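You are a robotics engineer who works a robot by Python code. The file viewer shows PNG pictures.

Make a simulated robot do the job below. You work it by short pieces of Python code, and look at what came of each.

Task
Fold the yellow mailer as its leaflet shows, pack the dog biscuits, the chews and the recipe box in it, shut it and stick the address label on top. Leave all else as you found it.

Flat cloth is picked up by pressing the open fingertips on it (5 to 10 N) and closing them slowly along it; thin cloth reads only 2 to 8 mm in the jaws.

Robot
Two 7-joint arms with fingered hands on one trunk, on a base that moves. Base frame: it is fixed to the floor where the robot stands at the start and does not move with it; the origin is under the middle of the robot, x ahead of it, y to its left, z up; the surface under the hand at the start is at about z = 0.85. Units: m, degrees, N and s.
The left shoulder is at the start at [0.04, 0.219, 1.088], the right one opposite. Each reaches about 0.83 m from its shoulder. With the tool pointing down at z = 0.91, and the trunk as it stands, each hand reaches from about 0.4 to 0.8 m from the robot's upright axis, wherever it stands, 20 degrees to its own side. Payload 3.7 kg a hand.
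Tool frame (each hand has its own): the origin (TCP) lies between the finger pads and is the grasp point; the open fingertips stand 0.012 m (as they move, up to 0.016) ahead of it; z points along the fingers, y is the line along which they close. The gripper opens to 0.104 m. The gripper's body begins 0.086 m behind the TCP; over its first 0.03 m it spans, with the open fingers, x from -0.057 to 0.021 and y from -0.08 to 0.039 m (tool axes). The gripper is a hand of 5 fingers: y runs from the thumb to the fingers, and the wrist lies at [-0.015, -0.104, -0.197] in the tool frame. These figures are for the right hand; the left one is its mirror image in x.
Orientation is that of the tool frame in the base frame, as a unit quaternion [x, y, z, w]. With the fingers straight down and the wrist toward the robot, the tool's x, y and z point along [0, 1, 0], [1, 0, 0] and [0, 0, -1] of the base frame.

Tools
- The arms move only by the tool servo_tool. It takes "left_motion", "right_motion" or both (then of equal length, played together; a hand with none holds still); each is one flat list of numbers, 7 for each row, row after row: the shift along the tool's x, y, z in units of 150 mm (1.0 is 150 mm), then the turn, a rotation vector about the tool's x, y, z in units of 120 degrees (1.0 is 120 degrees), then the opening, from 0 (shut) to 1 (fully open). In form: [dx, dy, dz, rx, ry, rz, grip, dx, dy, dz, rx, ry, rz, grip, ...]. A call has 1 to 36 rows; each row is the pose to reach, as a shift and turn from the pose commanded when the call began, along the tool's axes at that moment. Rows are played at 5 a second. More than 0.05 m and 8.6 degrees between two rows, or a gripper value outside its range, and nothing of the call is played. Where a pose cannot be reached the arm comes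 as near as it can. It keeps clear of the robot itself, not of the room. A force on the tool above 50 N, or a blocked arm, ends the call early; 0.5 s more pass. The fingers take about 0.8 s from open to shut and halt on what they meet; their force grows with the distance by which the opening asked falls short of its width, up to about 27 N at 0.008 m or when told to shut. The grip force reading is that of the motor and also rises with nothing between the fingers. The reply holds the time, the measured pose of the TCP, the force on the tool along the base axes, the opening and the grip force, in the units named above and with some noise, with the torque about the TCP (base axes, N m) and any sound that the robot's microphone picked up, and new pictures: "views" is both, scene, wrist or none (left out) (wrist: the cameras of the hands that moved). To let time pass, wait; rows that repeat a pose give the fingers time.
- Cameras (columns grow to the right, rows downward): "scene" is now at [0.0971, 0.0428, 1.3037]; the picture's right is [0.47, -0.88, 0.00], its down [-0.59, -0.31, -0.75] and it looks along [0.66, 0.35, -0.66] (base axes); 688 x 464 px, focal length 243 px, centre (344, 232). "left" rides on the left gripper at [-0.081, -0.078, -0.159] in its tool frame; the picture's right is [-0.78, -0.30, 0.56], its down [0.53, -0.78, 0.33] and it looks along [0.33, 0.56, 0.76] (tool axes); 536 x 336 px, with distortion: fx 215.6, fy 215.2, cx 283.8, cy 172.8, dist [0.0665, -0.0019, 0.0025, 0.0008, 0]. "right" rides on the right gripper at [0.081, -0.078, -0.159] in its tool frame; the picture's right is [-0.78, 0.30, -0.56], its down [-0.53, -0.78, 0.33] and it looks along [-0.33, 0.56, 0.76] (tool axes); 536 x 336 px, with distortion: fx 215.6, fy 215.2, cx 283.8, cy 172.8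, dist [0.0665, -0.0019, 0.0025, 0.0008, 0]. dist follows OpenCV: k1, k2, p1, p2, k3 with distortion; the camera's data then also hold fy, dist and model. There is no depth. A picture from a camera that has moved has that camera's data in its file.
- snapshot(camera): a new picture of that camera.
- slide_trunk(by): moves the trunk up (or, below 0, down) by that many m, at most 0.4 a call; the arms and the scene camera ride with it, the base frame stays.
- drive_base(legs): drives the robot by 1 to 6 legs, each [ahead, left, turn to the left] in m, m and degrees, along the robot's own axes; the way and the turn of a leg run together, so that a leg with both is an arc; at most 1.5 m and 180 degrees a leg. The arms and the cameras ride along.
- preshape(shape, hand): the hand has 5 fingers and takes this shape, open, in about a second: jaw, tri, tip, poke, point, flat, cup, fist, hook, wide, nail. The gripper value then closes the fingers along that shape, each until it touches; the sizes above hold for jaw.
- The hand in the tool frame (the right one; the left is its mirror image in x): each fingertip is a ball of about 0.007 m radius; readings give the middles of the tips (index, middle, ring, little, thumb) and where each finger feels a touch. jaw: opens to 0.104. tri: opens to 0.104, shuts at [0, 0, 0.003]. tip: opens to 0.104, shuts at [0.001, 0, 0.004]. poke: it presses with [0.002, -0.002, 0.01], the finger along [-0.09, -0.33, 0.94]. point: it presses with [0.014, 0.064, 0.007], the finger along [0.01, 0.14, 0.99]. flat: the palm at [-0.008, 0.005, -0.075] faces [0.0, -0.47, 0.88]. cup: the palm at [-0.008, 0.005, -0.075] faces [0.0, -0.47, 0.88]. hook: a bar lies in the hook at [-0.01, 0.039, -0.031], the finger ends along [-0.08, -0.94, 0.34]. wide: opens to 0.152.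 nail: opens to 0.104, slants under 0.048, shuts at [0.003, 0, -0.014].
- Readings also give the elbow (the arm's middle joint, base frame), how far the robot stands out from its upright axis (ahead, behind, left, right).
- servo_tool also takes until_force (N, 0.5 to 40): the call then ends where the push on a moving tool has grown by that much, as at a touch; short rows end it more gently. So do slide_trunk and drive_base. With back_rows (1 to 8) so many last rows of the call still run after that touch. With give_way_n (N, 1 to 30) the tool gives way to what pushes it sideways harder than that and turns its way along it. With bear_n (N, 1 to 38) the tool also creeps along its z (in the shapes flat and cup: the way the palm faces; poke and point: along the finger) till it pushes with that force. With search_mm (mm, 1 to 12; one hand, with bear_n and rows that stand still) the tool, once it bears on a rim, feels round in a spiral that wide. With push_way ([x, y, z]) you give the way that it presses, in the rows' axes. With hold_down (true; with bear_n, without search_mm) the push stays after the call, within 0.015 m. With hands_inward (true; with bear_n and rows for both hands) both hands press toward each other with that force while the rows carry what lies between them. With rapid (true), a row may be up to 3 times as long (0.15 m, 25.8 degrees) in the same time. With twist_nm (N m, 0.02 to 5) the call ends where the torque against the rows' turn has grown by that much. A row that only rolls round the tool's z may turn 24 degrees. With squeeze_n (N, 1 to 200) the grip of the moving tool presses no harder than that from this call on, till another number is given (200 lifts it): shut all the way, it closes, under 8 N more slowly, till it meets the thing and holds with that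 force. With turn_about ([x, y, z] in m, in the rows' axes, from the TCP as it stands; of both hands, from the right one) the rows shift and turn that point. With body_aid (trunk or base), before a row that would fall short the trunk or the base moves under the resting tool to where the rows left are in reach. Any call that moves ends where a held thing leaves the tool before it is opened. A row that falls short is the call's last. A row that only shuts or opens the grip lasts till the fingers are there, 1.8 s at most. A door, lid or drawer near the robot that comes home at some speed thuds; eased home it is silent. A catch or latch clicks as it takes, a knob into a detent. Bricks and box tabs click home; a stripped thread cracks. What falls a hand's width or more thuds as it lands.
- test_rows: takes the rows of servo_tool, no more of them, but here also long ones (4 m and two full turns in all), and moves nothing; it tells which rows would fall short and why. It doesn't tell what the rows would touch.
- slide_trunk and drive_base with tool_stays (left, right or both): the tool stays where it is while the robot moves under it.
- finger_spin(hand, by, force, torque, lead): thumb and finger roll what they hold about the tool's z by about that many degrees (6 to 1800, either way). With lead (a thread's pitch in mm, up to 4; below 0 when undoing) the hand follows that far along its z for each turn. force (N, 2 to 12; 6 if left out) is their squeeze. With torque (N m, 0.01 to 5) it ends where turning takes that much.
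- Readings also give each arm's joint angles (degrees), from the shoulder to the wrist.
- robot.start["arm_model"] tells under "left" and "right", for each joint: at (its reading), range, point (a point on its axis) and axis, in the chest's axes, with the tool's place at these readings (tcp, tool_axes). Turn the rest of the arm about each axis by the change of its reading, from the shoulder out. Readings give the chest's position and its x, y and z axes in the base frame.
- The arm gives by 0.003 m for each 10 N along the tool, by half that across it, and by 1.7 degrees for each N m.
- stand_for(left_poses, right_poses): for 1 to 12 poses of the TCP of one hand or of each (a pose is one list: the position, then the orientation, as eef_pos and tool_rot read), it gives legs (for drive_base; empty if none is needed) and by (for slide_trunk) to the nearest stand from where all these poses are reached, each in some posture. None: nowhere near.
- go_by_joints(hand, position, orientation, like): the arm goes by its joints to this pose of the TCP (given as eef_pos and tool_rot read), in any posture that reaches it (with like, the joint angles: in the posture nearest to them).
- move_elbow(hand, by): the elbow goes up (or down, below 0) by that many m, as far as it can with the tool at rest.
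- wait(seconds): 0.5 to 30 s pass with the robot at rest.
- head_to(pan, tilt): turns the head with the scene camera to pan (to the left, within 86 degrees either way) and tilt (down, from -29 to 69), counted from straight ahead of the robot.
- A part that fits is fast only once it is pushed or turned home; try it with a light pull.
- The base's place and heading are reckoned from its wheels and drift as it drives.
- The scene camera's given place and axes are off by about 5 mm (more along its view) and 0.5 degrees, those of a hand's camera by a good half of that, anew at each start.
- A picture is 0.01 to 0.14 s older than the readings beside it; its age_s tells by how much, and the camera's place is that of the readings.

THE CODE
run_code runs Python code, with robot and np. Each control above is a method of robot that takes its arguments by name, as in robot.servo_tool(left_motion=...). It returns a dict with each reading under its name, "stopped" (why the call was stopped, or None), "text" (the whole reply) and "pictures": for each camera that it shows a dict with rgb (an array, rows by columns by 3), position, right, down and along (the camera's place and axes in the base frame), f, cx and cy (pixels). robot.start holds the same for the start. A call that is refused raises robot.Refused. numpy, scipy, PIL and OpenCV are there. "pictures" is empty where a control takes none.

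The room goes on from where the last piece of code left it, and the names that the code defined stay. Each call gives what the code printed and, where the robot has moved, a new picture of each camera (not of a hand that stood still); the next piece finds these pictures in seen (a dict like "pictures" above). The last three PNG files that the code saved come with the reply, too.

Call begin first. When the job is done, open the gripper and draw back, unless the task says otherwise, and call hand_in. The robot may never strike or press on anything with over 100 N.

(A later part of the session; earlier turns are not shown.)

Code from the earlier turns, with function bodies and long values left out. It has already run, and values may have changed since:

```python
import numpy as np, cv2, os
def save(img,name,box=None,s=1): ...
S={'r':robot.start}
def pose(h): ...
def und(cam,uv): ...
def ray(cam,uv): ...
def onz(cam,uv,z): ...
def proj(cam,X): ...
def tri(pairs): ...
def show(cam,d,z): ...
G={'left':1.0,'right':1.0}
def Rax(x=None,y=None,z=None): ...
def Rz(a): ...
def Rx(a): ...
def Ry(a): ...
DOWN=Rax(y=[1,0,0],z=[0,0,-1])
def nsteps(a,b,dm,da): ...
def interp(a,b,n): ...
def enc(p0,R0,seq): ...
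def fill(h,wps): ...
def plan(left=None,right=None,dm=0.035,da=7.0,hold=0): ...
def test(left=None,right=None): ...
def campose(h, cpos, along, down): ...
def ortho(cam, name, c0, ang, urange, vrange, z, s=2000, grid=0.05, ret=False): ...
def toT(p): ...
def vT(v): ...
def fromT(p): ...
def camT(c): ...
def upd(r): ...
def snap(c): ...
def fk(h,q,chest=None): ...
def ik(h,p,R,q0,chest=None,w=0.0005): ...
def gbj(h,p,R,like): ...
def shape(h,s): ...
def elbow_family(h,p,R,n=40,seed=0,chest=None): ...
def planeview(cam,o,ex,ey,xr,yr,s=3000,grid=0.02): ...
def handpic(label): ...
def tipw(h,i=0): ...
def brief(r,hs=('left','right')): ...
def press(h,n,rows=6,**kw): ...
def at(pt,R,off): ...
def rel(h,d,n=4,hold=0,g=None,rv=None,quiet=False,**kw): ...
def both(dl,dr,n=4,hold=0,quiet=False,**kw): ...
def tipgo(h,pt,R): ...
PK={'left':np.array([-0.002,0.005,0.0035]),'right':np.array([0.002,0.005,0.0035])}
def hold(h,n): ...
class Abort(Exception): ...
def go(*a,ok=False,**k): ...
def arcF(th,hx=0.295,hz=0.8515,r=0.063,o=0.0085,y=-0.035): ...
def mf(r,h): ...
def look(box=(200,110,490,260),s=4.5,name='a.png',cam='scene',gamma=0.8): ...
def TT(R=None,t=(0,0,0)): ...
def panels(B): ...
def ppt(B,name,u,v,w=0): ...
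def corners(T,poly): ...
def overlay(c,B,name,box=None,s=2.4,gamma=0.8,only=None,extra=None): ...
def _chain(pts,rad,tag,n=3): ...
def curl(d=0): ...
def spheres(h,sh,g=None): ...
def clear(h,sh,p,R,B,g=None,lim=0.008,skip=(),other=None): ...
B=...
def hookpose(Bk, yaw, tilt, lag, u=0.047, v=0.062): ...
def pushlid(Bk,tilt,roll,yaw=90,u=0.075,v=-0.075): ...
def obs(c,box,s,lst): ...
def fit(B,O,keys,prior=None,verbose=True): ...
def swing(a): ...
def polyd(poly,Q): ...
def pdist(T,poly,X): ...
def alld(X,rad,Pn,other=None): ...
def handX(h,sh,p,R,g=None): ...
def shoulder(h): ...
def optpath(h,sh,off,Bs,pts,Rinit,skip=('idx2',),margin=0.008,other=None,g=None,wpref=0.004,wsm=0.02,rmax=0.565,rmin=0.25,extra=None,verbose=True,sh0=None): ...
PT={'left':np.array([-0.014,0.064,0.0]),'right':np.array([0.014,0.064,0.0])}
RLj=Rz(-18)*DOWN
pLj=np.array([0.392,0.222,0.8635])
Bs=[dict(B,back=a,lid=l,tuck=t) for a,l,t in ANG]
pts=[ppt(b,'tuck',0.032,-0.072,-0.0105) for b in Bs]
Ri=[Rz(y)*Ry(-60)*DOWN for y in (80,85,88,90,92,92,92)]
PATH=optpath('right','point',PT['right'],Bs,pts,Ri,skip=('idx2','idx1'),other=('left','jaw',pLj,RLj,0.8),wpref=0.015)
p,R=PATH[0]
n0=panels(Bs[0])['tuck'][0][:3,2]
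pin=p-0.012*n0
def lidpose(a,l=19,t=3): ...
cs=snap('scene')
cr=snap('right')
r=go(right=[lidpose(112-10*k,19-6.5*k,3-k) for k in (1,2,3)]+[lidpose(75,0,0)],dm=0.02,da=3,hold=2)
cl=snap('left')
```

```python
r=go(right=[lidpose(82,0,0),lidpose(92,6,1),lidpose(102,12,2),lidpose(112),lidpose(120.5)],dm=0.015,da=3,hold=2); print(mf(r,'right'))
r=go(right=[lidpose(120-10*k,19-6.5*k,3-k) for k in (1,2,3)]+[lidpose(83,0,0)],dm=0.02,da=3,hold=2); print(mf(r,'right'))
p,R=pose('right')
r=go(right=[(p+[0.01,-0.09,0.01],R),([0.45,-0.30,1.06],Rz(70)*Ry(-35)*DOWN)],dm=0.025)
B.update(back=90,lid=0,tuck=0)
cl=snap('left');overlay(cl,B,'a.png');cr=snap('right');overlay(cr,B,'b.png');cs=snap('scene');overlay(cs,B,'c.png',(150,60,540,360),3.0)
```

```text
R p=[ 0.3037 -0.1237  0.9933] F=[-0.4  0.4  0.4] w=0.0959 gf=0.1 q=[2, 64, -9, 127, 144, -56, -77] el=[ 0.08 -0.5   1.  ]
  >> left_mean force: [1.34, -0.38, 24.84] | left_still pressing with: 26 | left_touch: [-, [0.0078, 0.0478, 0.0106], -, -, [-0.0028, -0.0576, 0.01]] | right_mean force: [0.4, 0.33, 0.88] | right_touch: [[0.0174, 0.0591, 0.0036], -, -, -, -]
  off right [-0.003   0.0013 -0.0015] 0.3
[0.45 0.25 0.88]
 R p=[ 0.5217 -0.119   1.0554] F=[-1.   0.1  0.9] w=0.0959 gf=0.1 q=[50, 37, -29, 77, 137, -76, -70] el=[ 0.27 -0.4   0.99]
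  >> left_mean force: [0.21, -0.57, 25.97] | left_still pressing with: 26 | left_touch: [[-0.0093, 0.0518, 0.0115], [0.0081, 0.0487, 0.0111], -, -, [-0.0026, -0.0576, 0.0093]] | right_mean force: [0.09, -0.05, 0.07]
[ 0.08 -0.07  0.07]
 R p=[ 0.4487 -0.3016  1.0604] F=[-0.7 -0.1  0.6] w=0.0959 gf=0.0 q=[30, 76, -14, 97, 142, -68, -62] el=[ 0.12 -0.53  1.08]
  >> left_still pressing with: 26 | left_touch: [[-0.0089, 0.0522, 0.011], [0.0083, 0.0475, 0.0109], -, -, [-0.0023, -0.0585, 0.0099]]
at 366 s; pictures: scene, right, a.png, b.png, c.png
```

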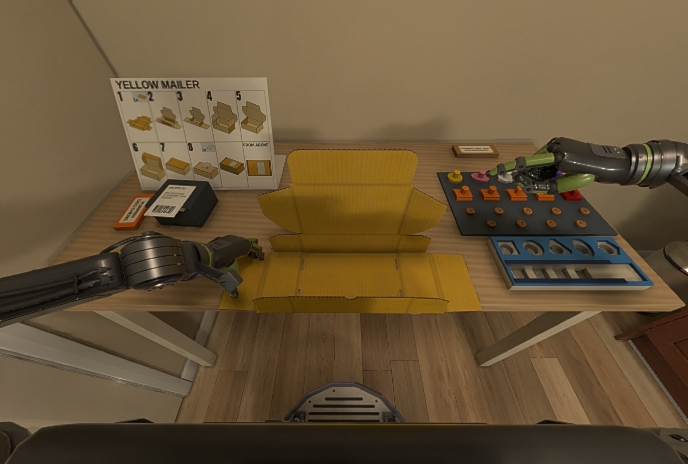

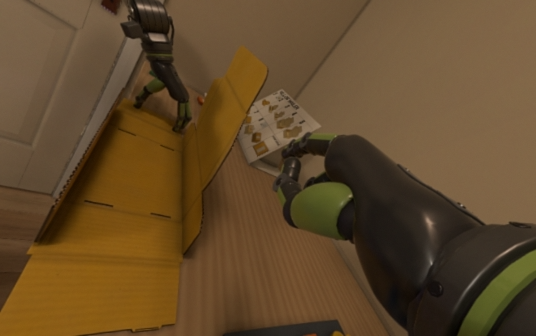

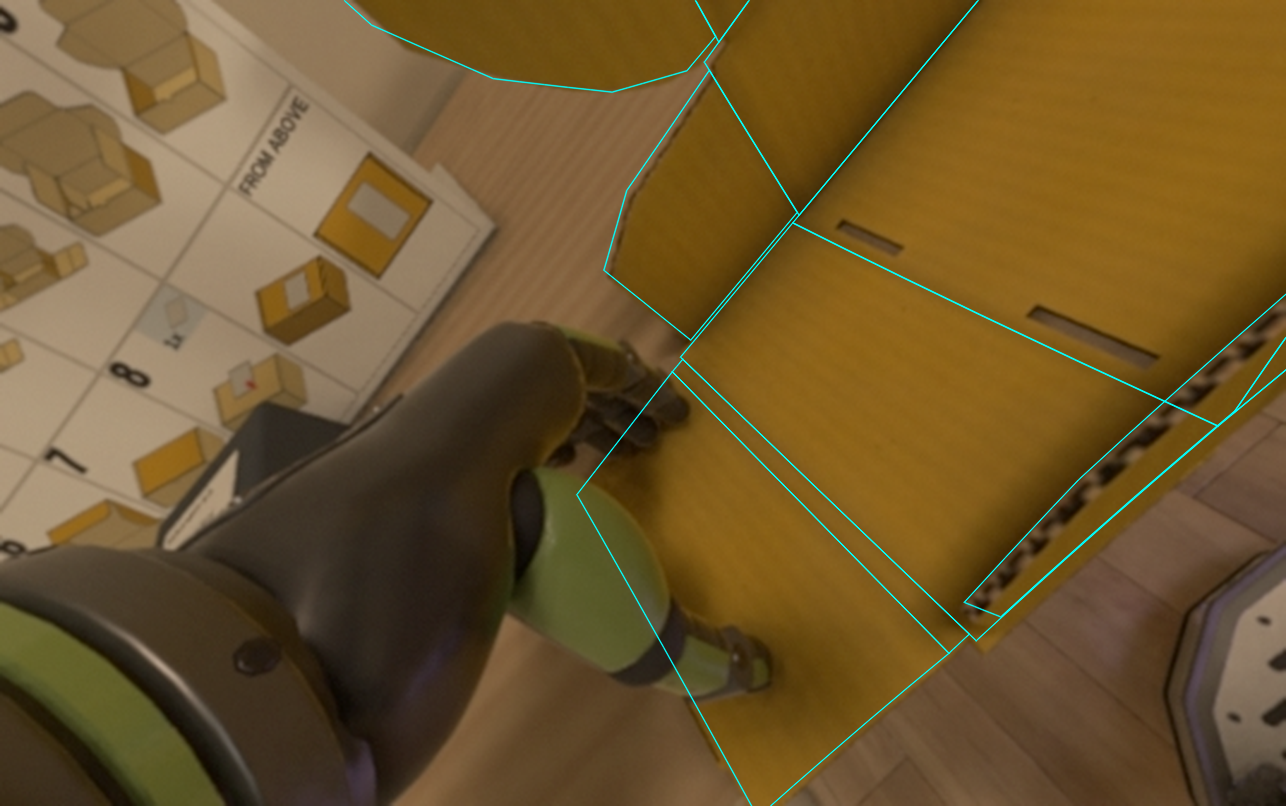

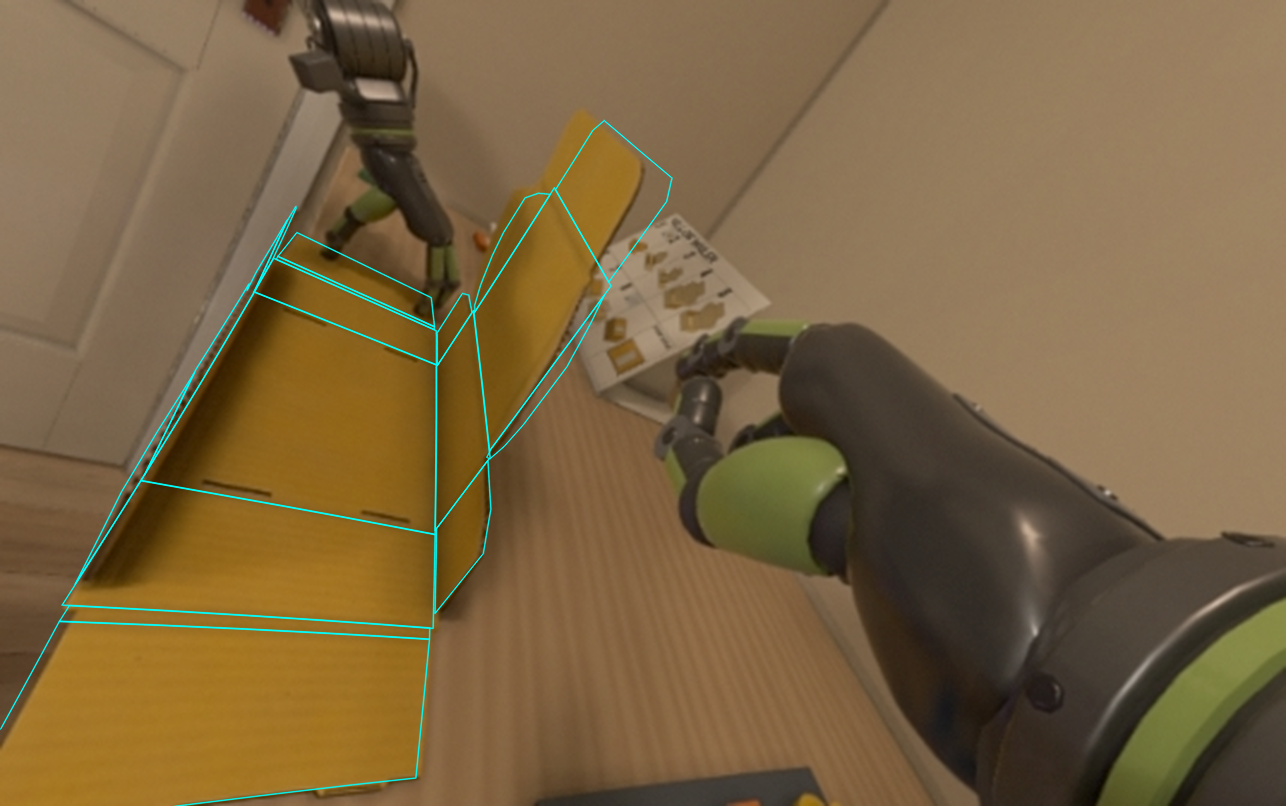

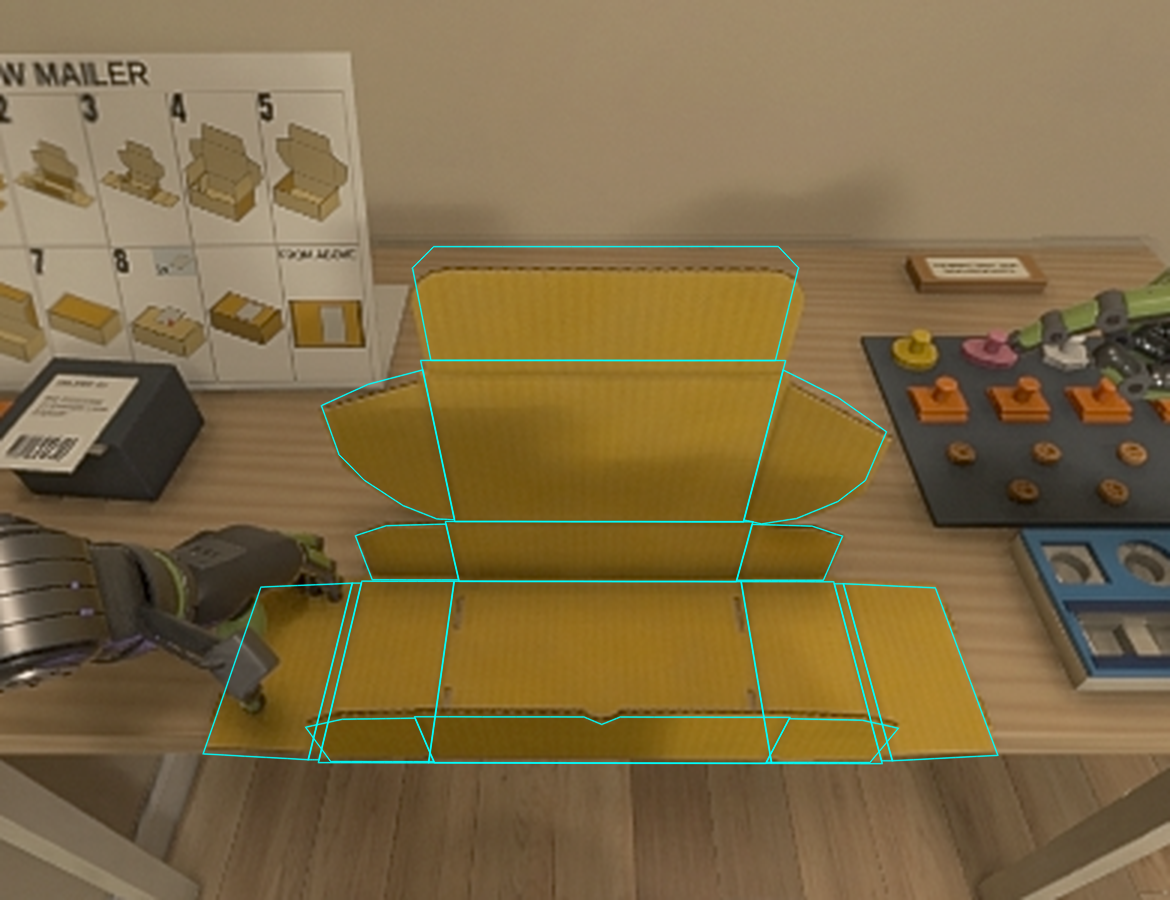

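```python
B.update(back=91,lid=3,front=90,x=0.387)
r=rel('left',[0,0,0.02],n=4,quiet=True)
r=go(left=[([0.385,0.25,0.96],None),([0.40,0.28,1.02],Rz(-50)*Ry(-15)*DOWN)],dm=0.025)
upd(robot.preshape(shape='poke',hand='left')); G['left']=0
r=upd(robot.drive_base(legs=[[-0.11,0,0]])); brief(r); print(toT(r['robot x, y, heading'][:2]+[0]),r['robot x, y, heading'])
SG={'right':1,'left':-1}
def RH(h,yaw,tilt,roll=0):
    s=SG[h]; return Rz(s*yaw)*Ry(-tilt)*Rx(s*roll)*DOWN
def other(h): return 'left' if h=='right' else 'right'
def holdpose(h,B,dx=-0.015,dy=0.02,yaw=70,tilt=12):
    R=Rz(B['yaw'])*RH(h,yaw,tilt); pt=ppt(B,'base',dx,SG[h]*dy,0.009); return at(pt,R,PK[h]),R
def earplan(h,which,angs,yaws,tilts,hgt=0.03,r_=0.056,verbose=True):
    nm='e'+which+('R' if h=='right' else 'L'); v=np.sign(panels(B)[nm][1][2][1])*hgt
    Bs=[dict(B,**{nm:a}) for a in angs]; pts=[ppt(b,nm,r_,v,-0.0095) for b in Bs]
    Ri=[Rz(B['yaw'])*RH(h,y,t) for y,t in zip(yaws,tilts)]
    return optpath(h,'point',PT[h],Bs,pts,Ri,other=(other(h),'poke',*holdpose(other(h),B)),wpref=0.008,verbose=verbose)
print(clear('left','poke',*holdpose('left',B),B,lim=0.03),ik('left',*holdpose('left',B),S['r']['left_joint angles']))
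AE=(0,25,50,75,100,120)
PF=earplan('right','F',AE,(40,50,65,80,95,105),(15,15,15,15,15,15))
PB=earplan('right','B',AE,(110,105,95,80,65,55),(30,30,25,20,20,20))
```

```text
L p=[0.3999 0.2807 1.0221] F=[ 0.  -0.3  0.3] w=0.0838 gf=0.0 q=[77, 95, -68, 125, 117, -48, -26] el=[0.05 0.54 1.15]
 L p=[0.2872 0.2812 1.0224] F=[-0.   0.3  0. ] w=0.0002 gf=0.0 q=[77, 95, -68, 125, 116, -48, -26] el=[-0.06  0.54  1.15]
 R p=[ 0.3384 -0.2989  1.0593] F=[ 0.8  0.1 -0.9] w=0.0959 gf=0.1 q=[30, 76, -14, 97, 142, -68, -62] el=[ 0.   -0.52  1.08]
[-0.0929  0.0008  0.    ] [0.0341, -0.1261, 10.7]
{'idx1-base': 16, 'idx2-base': 0, 'thb1-base': 24, 'thb2-base': 30, 'thb0-front': 23, 'thb1-front': 27, 'idx1-table': 19, 'idx2-table': 3, 'thb1-table': 27} (array([ 68.5,  33.1, -82. , 101.2,  75.4, -40.5,  -4.9]), 0.0, 0.0, array([0.204, 0.375, 1.043]))
0 [ 0.283 -0.243  0.865] [ 61. -15.  -0.] [12, 82, -30, 121, 109, -35, -46] 0.0 [-0.02 -0.53  1.09] {'idx1-eFR': 1, 'idx2-eFR': 1}
1 [ 0.311 -0.242  0.865] [ 64. -15.  -0.] [20, 73, -32, 113, 108, -46, -49] 0.0 [-0.   -0.52  1.05] {'idx1-eFR': 1, 'idx2-eFR': 1}
2 [ 0.339 -0.232  0.865] [ 69. -15.  -0.] [29, 65, -34, 105, 107, -56, -52] 0.0 [ 0.03 -0.5   1.02] {'idx1-eFR': 1, 'idx2-eFR': 1}
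3 [ 0.361 -0.213  0.865] [ 76. -15.  -0.] [36, 57, -37, 98, 106, -64, -56] 0.0 [ 0.07 -0.48  1.  ] {'idx1-eFR': 1, 'idx2-eFR': 1}
4 [ 0.372 -0.189  0.865] [ 81. -15.  -0.] [41, 51, -40, 94, 105, -69, -59] 0.0 [ 0.1  -0.46  0.99] {'idx1-eFR': 1, 'idx2-eFR': 1}
5 [ 0.372 -0.169  0.865] [ 84. -15.  -0.] [43, 48, -42, 92, 104, -70, -60] 0.0 [ 0.11 -0.45  0.99] {'idx1-eFR': 1, 'idx2-eFR': 1}
0 [ 0.47  -0.245  0.864] [ 76. -15.   7.] [59, 38, -45, 53, 108, -83, -72] 0.0 [ 0.18 -0.4   1.02] {'idx1-eBR': 2, 'idx2-eBR': 1}
1 [ 0.45  -0.243  0.86 ] [ 79. -18.   5.] [54, 41, -43, 59, 111, -82, -75] 0.0 [ 0.16 -0.42  1.01] {'idx1-eBR': 3, 'idx2-eBR': 1}
2 [ 0.428 -0.231  0.859] [ 79. -19.   4.] [49, 45, -42, 70, 112, -77, -72] 0.0 [ 0.13 -0.44  1.  ] {'idx1-eBR': 3, 'idx2-eBR': 1}
3 [ 0.41  -0.211  0.859] [ 76. -19.   3.] [44, 49, -41, 81, 111, -69, -65] 0.0 [ 0.11 -0.45  0.99] {'idx1-eBR': 3, 'idx2-eBR': 1}
4 [ 0.401 -0.187  0.859] [ 72. -19.   2.] [41, 50, -41, 89, 107, -61, -58] 0.0 [ 0.1  -0.46  0.99] {'idx1-eBR': 2, 'idx2-eBR': 1}
5 [ 0.402 -0.168  0.859] [ 70. -19.   2.] [41, 50, -43, 92, 103, -57, -52] 0.0 [ 0.1  -0.45  0.99] {'idx1-eBR': 2, 'idx2-eBR': 1}
at 373 s; pictures: scene, right, left
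```

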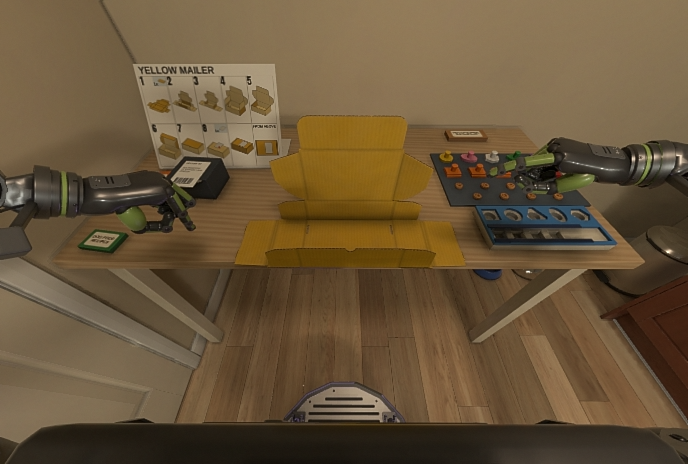

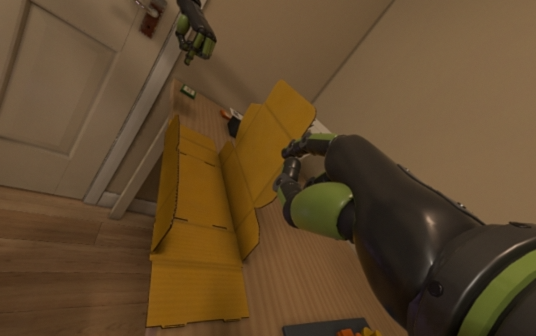

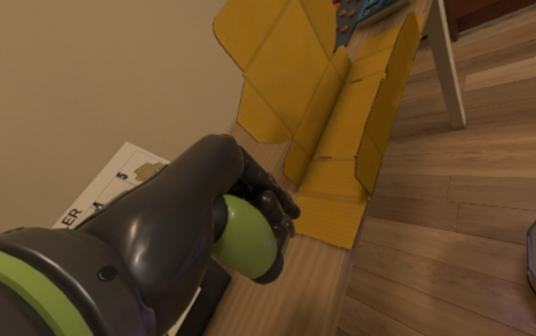

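```python
def dohold(h,B,n=24,up=0.11,**k):
    p,R=holdpose(h,B,**k)
    go(**{h:[(p+[0,0,up],R),(p+[0,0,0.012],R)]},dm=0.025,quiet=True)
    r=rel(h,[0,0,-0.022],n=8,until_force=3,quiet=True); assert r['stopped'], 'no touch'
    print('hold at',tipw(h)); return hold(h,n)
def earpose(h,which,a,yaw,tilt=16,hgt=0.03,r_=0.055):
    nm='e'+which+('R' if h=='right' else 'L'); v=np.sign(panels(B)[nm][1][2][1])*hgt
    R=Rz(B['yaw'])*RH(h,yaw,tilt); return at(ppt(dict(B,**{nm:a}),nm,r_,v,-0.0095),R,PT[h]),R
def earF(h,a): return earpose(h,'F',a,np.interp(a,[0,120],[62,84]))
def earB(h,a): return earpose(h,'B',a,np.interp(a,[0,120],[80,70]))
r=dohold('left',B)
p,R=earF('right',-14)
r=go(right=[(p+[0,-0.04,0.09],R),(p+[0,-0.01,0.02],R),(p,R)],dm=0.025)
r=go(right=[earF('right',a) for a in np.arange(0,121,10)],dm=0.008,hold=3); print(mf(r,'right'))
cl=snap('left');overlay(cl,dict(B,eFR=120),'a.png');cr=snap('right');overlay(cr,dict(B,eFR=120),'b.png')
r=go(right=[earF('right',a) for a in (110,100,90,80,70)],dm=0.012,hold=2); print(mf(r,'right'))
cr=snap('right');overlay(cr,dict(B,eFR=88),'c.png')
```

```text
hold at [ 0.3716 -0.0299  0.8624]
 L p=[ 0.373  -0.0286  0.861 ] F=[ 0.3  1.8 24.3] w=0.0002 gf=0.0 q=[68, 33, -82, 101, 75, -39, -5] el=[0.2  0.38 1.04]
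  >> left_mean force: [0.29, 1.28, 17.41] | left_still pressing with: 24 | left_touch: [[-0.0054, 0.0016, 0.0097], -, -, -, -] | right_mean force: [0.14, -0.16, -0.06]
 R p=[ 0.2709 -0.2375  0.8631] F=[-0.6  0.2 -0.1] w=0.0959 gf=0.0 q=[1, 82, -19, 122, 111, -36, -50] el=[-0.03 -0.53  1.09]
  >> left_still pressing with: 24 | left_touch: [[-0.004, 0.0037, 0.0111], -, -, -, -]
 R p=[ 0.37   -0.1728  0.8641] F=[-0.  -0.2 -0.5] w=0.0 gf=0.0 q=[39, 46, -35, 93, 102, -73, -59] el=[ 0.1  -0.44  0.97]
  >> left_mean force: [2.85, -2.99, 22.9] | left_still pressing with: 24 | left_touch: [[-0.0062, -0.0041, 0.008], -, -, -, -] | right_mean force: [0.29, -0.47, -0.09] | right_touch: [[0.0196, 0.0685, 0.0057], -, -, -, -]
  off right [-0.0008 -0.0034  0.0002] 0.5
[ 0.2  -0.52 -0.09]
 R p=[ 0.3583 -0.215   0.865 ] F=[ 0.9 -0.1  0.6] w=0.0961 gf=0.0 q=[31, 55, -30, 99, 104, -66, -57] el=[ 0.06 -0.47  0.99]
  >> left_mean force: [0.24, -5.46, 23.25] | left_still pressing with: 24 | left_touch: [[-0.006, -0.0043, 0.009], -, -, -, -] | right_mean force: [-0.04, -0.01, 0.25]
[-0.04 -0.    0.25]
at 394 s; pictures: scene, right, left, a.png, b.png, c.png
```

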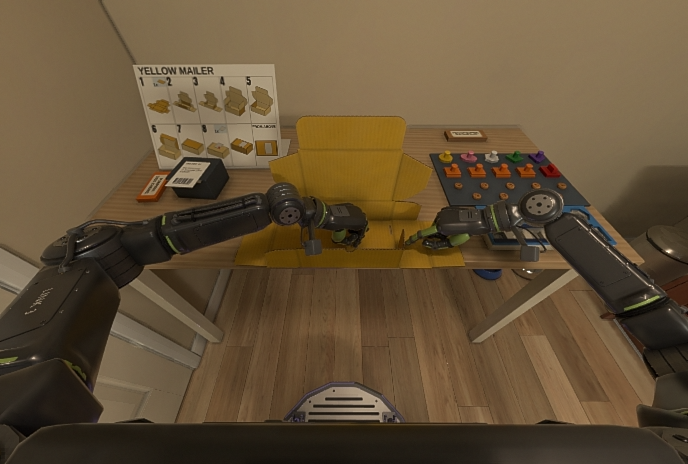

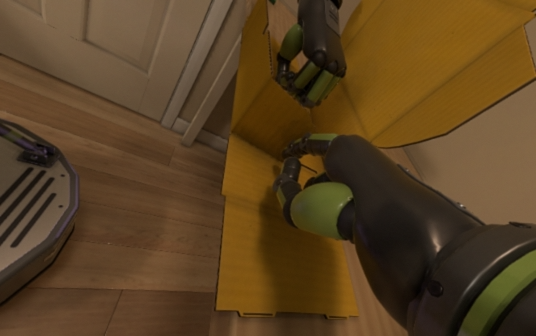

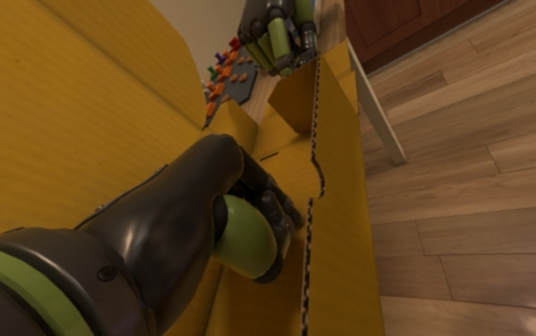

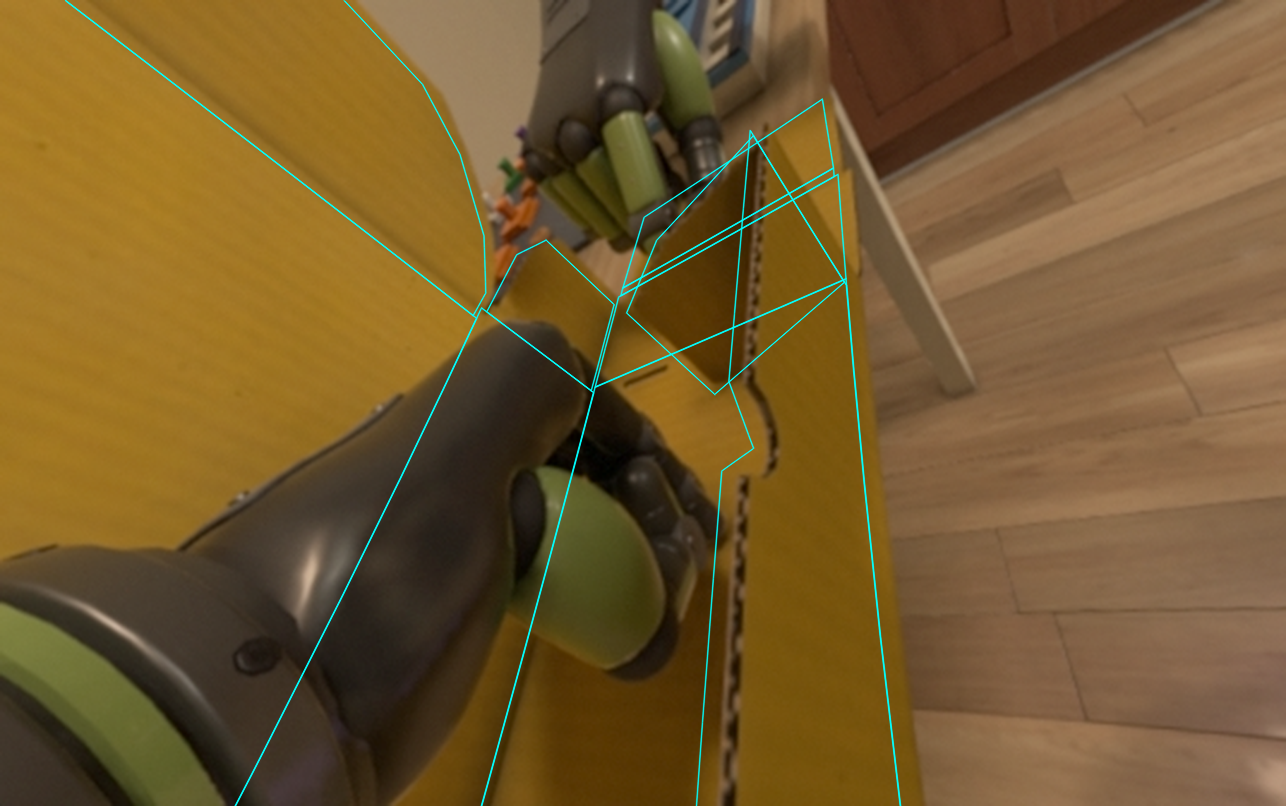

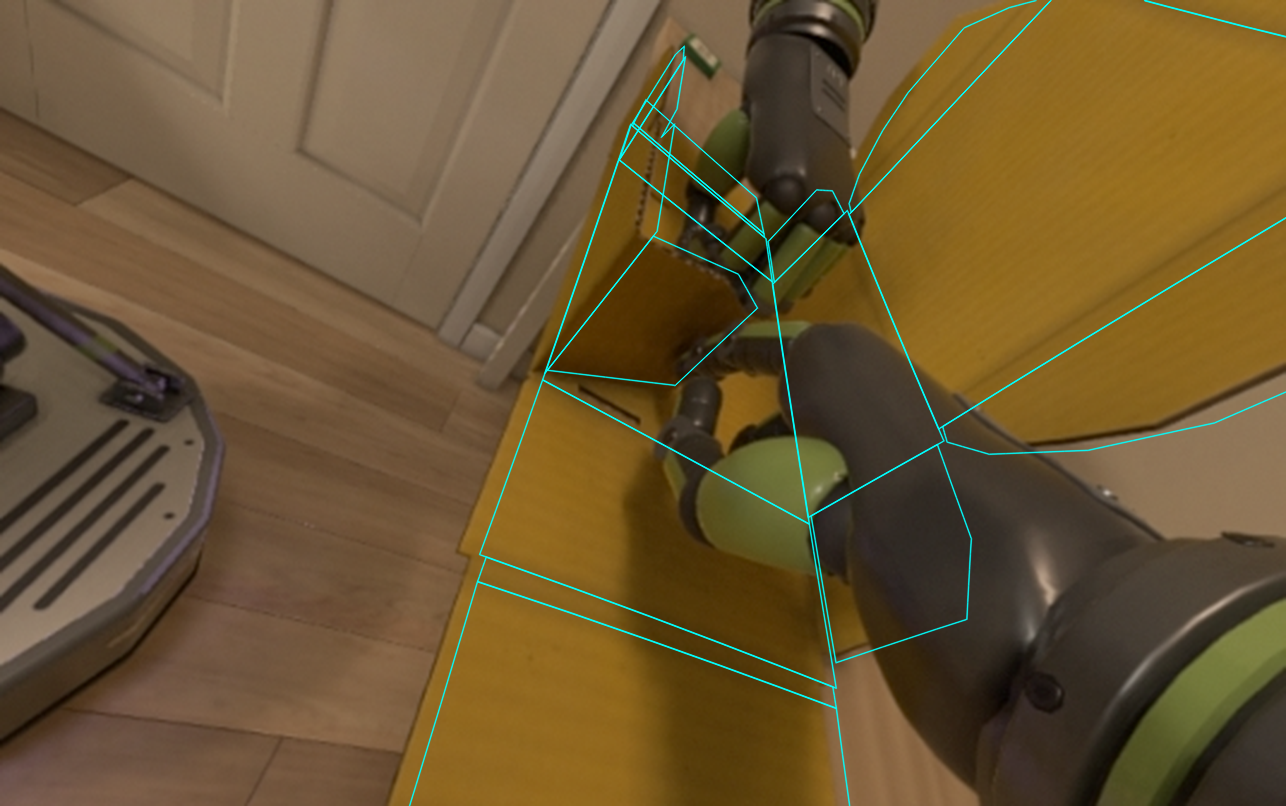

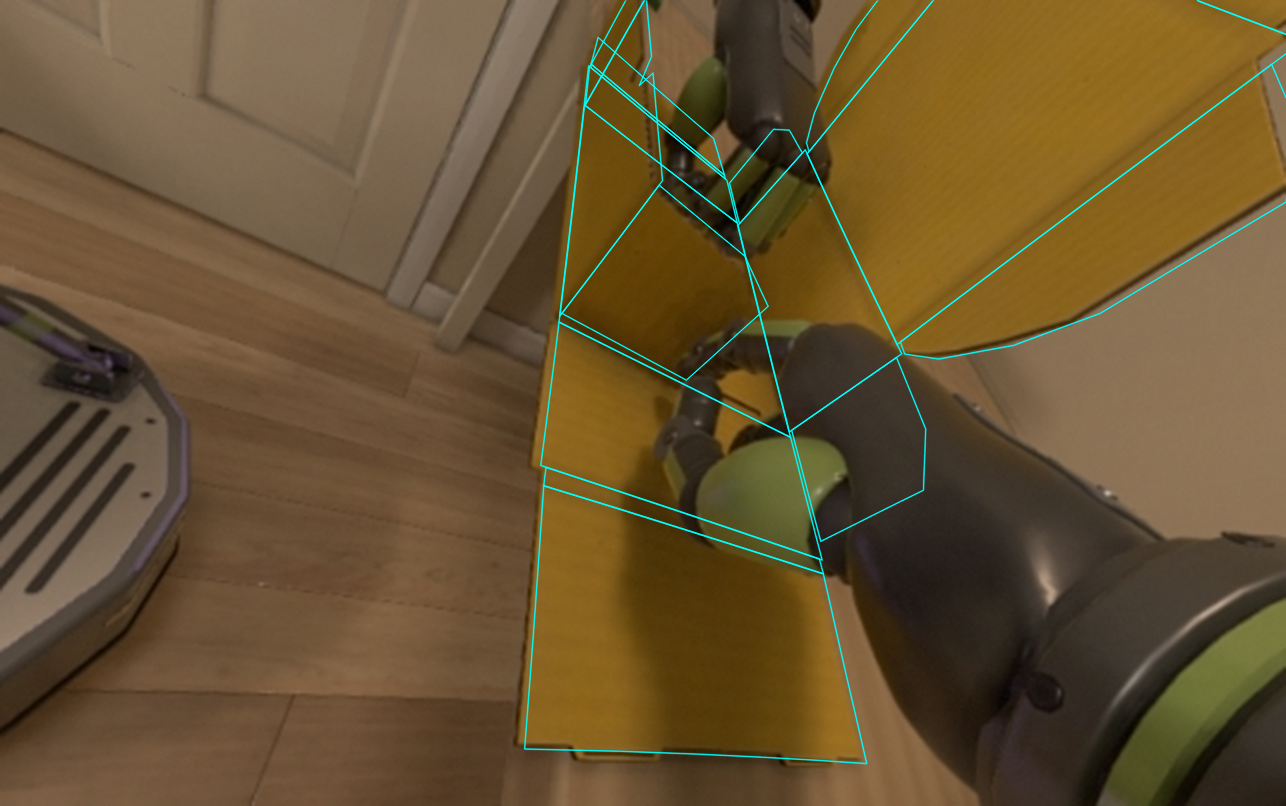

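```python
B.update(eFR=90,x=0.385)
def earBack(h,peak=120):
    p,R=earB(h,-14); s=SG[h]
    p1,R1=pose(h)
    go(**{h:[(np.array([p1[0]+0.01,p[1]-s*0.045,p[2]+0.01]),R),(p+[0.0,-s*0.045,0.01],R),(p,R)]},dm=0.02)
    r=go(**{h:[earB(h,a) for a in np.linspace(0,peak,13)]},dm=0.008,hold=3); print(mf(r,h))
    r=go(**{h:[earB(h,a) for a in (110,100,90,80,70)]},dm=0.012,hold=1)
earBack('right',119)
p,R=pose('right')
r=go(right=[(p+[-0.01,-0.03,0.01],R),([0.385,-0.25,0.96],Rz(70)*Ry(-15)*DOWN)],dm=0.02)
B.update(eBR=90)
cr=snap('right');overlay(cr,B,'a.png');cs=snap('scene');overlay(cs,B,'c.png',(220,100,490,290),4.5)
```

```text
R p=[ 0.4861 -0.2395  0.8638] F=[ 0.3 -0.8 -0.5] w=0.0961 gf=0.0 q=[57, 34, -35, 51, 99, -85, -78] el=[ 0.18 -0.39  1.01]
  >> left_still pressing with: 24 | left_touch: [[-0.0068, -0.008, 0.007], -, -, -, -]
 R p=[ 0.3993 -0.1705  0.8635] F=[ 0.1 -1.  -0.5] w=0.0961 gf=0.0 q=[37, 46, -35, 94, 95, -63, -48] el=[ 0.1  -0.44  0.97]
  >> left_mean force: [-2.65, -2.13, 24.52] | left_still pressing with: 24 | left_touch: [[-0.0068, -0.0075, 0.0072], -, -, -, -] | right_mean force: [0.15, -0.91, -0.42] | right_touch: [[0.0093, 0.0688, 0.0054], -, -, -, -]
[-0.02 -0.92 -0.42]
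 R p=[ 0.4097 -0.2173  0.8639] F=[0.  1.2 0.6] w=0.0 gf=0.1 q=[39, 48, -32, 86, 101, -70, -59] el=[ 0.1  -0.44  0.98]
  >> left_still pressing with: 24 | left_touch: [[-0.0076, -0.0078, 0.007], -, -, -, -]
 R p=[ 0.3851 -0.2485  0.9585] F=[-0.1 -0.4  0.2] w=0.0 gf=0.0 q=[44, 57, -28, 96, 106, -75, -47] el=[ 0.09 -0.48  1.02]
  >> left_still pressing with: 24 | left_touch: [[-0.0075, -0.007, 0.0072], -, -, -, -]
at 407 s; pictures: scene, right, a.png, c.png
```

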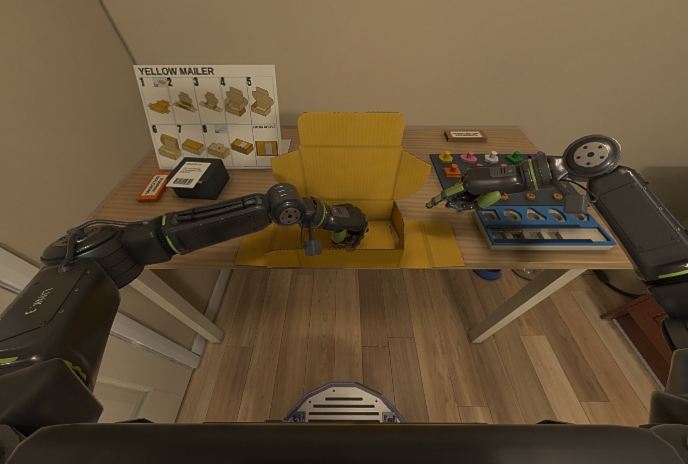

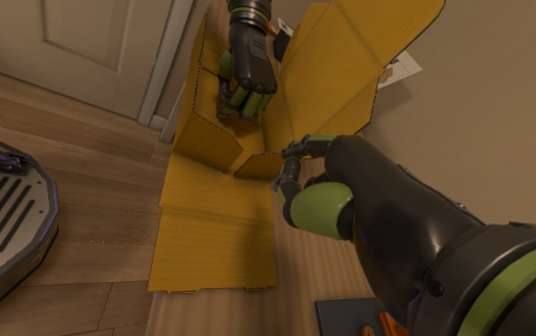

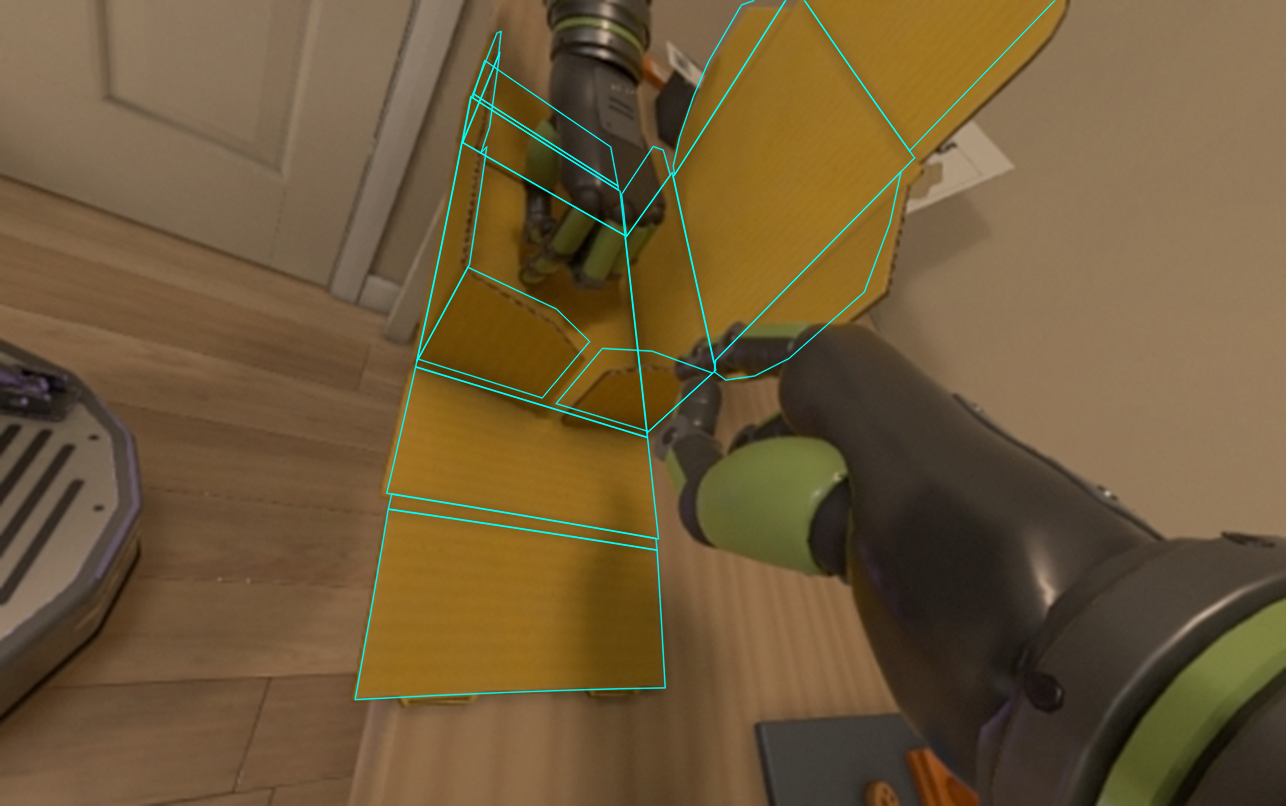

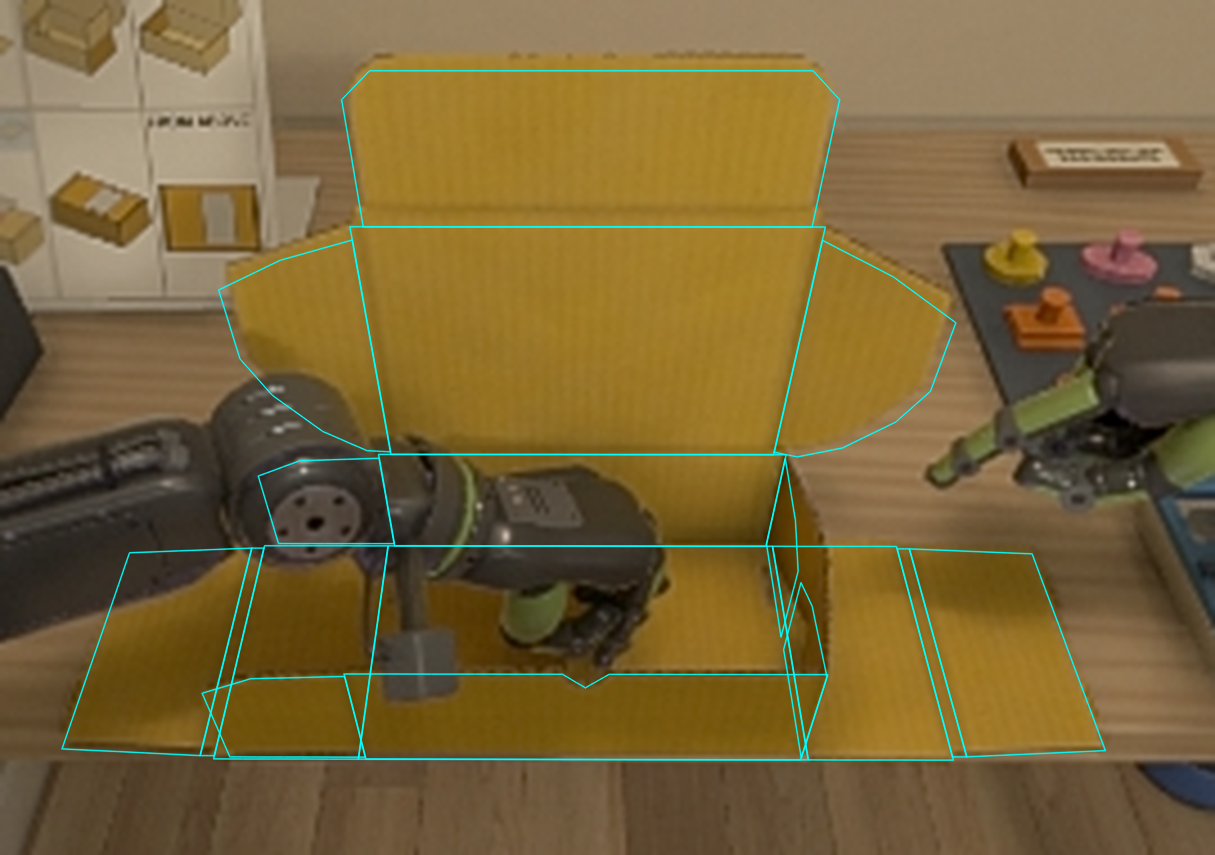

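```python
r=rel('left',[0,0,0.025],n=4,quiet=True)
r=dohold('left',B,n=18,up=0.02,dy=-0.015,tilt=16)
def earRe(h,which,peak):
    f=earF if which=='F' else earB; s=SG[h]
    p,R=f(h,62)
    go(**{h:[(p+[0,-s*0.02,0.03],R),(p,R)]},dm=0.02,quiet=True)
    r=go(**{h:[f(h,a) for a in np.linspace(72,peak,7)]},dm=0.008,hold=3); print(mf(r,h))
    r=go(**{h:[f(h,a) for a in (110,95,80,66)]},dm=0.012,hold=1,quiet=True)
earRe('right','B',133); earRe('right','F',128)
p,R=pose('right')
r=go(right=[(p+[0.0,-0.03,0.01],R),([0.385,-0.25,0.96],Rz(70)*Ry(-15)*DOWN)],dm=0.02)
B.update(back=90,lid=2)
cr=snap('right');overlay(cr,B,'a.png');cs=snap('scene');overlay(cs,B,'c.png',(220,100,490,290),4.5)
```

```text
hold at [0.368  0.0057 0.8601]
 L p=[0.3715 0.0086 0.8615] F=[-1.1  1.5 16.6] w=0.0002 gf=0.1 q=[64, 40, -79, 104, 80, -36, -14] el=[0.17 0.41 1.03]
  >> left_mean force: [-1.06, 1.24, 13.77] | left_still pressing with: 18 | left_touch: [[-0.0041, 0.0028, 0.0101], -, -, -, -] | right_mean force: [0.13, 0.07, -0.22]
 R p=[ 0.4057 -0.1582  0.8631] F=[ 0.1 -0.4  0.8] w=0.0 gf=0.0 q=[38, 44, -35, 94, 92, -64, -46] el=[ 0.11 -0.43  0.97]
  >> left_mean force: [-3.56, 4.36, 18.59] | left_still pressing with: 18 | left_touch: [[-0.0052, 0.0041, 0.0106], -, -, -, -] | right_mean force: [-0.31, -1.04, 0.03] | right_touch: [[0.0119, 0.0699, 0.0051], -, -, -, -]
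[-0.5  -0.96  0.03]
 R p=[ 0.3653 -0.1625  0.863 ] F=[ 1.  -0.6  0.2] w=0.0 gf=0.1 q=[37, 46, -34, 95, 100, -72, -58] el=[ 0.1  -0.44  0.97]
  >> left_mean force: [0.42, -3.65, 17.68] | left_still pressing with: 18 | left_touch: [[-0.007, -0.0065, 0.0067], -, -, -, -] | right_mean force: [0.48, -0.66, 0.2] | right_touch: [[0.0186, 0.069, 0.0052], -, -, -, -]
[ 0.35 -0.74  0.2 ]
 R p=[ 0.3864 -0.2517  0.9594] F=[ 0.4 -0.5  0.4] w=0.0961 gf=0.0 q=[44, 57, -27, 96, 105, -76, -46] el=[ 0.09 -0.48  1.02]
  >> left_still pressing with: 18 | left_touch: [[-0.0049, -0.0058, 0.0077], -, -, -, -]
at 431 s; pictures: scene, right, left, a.png, c.png
```

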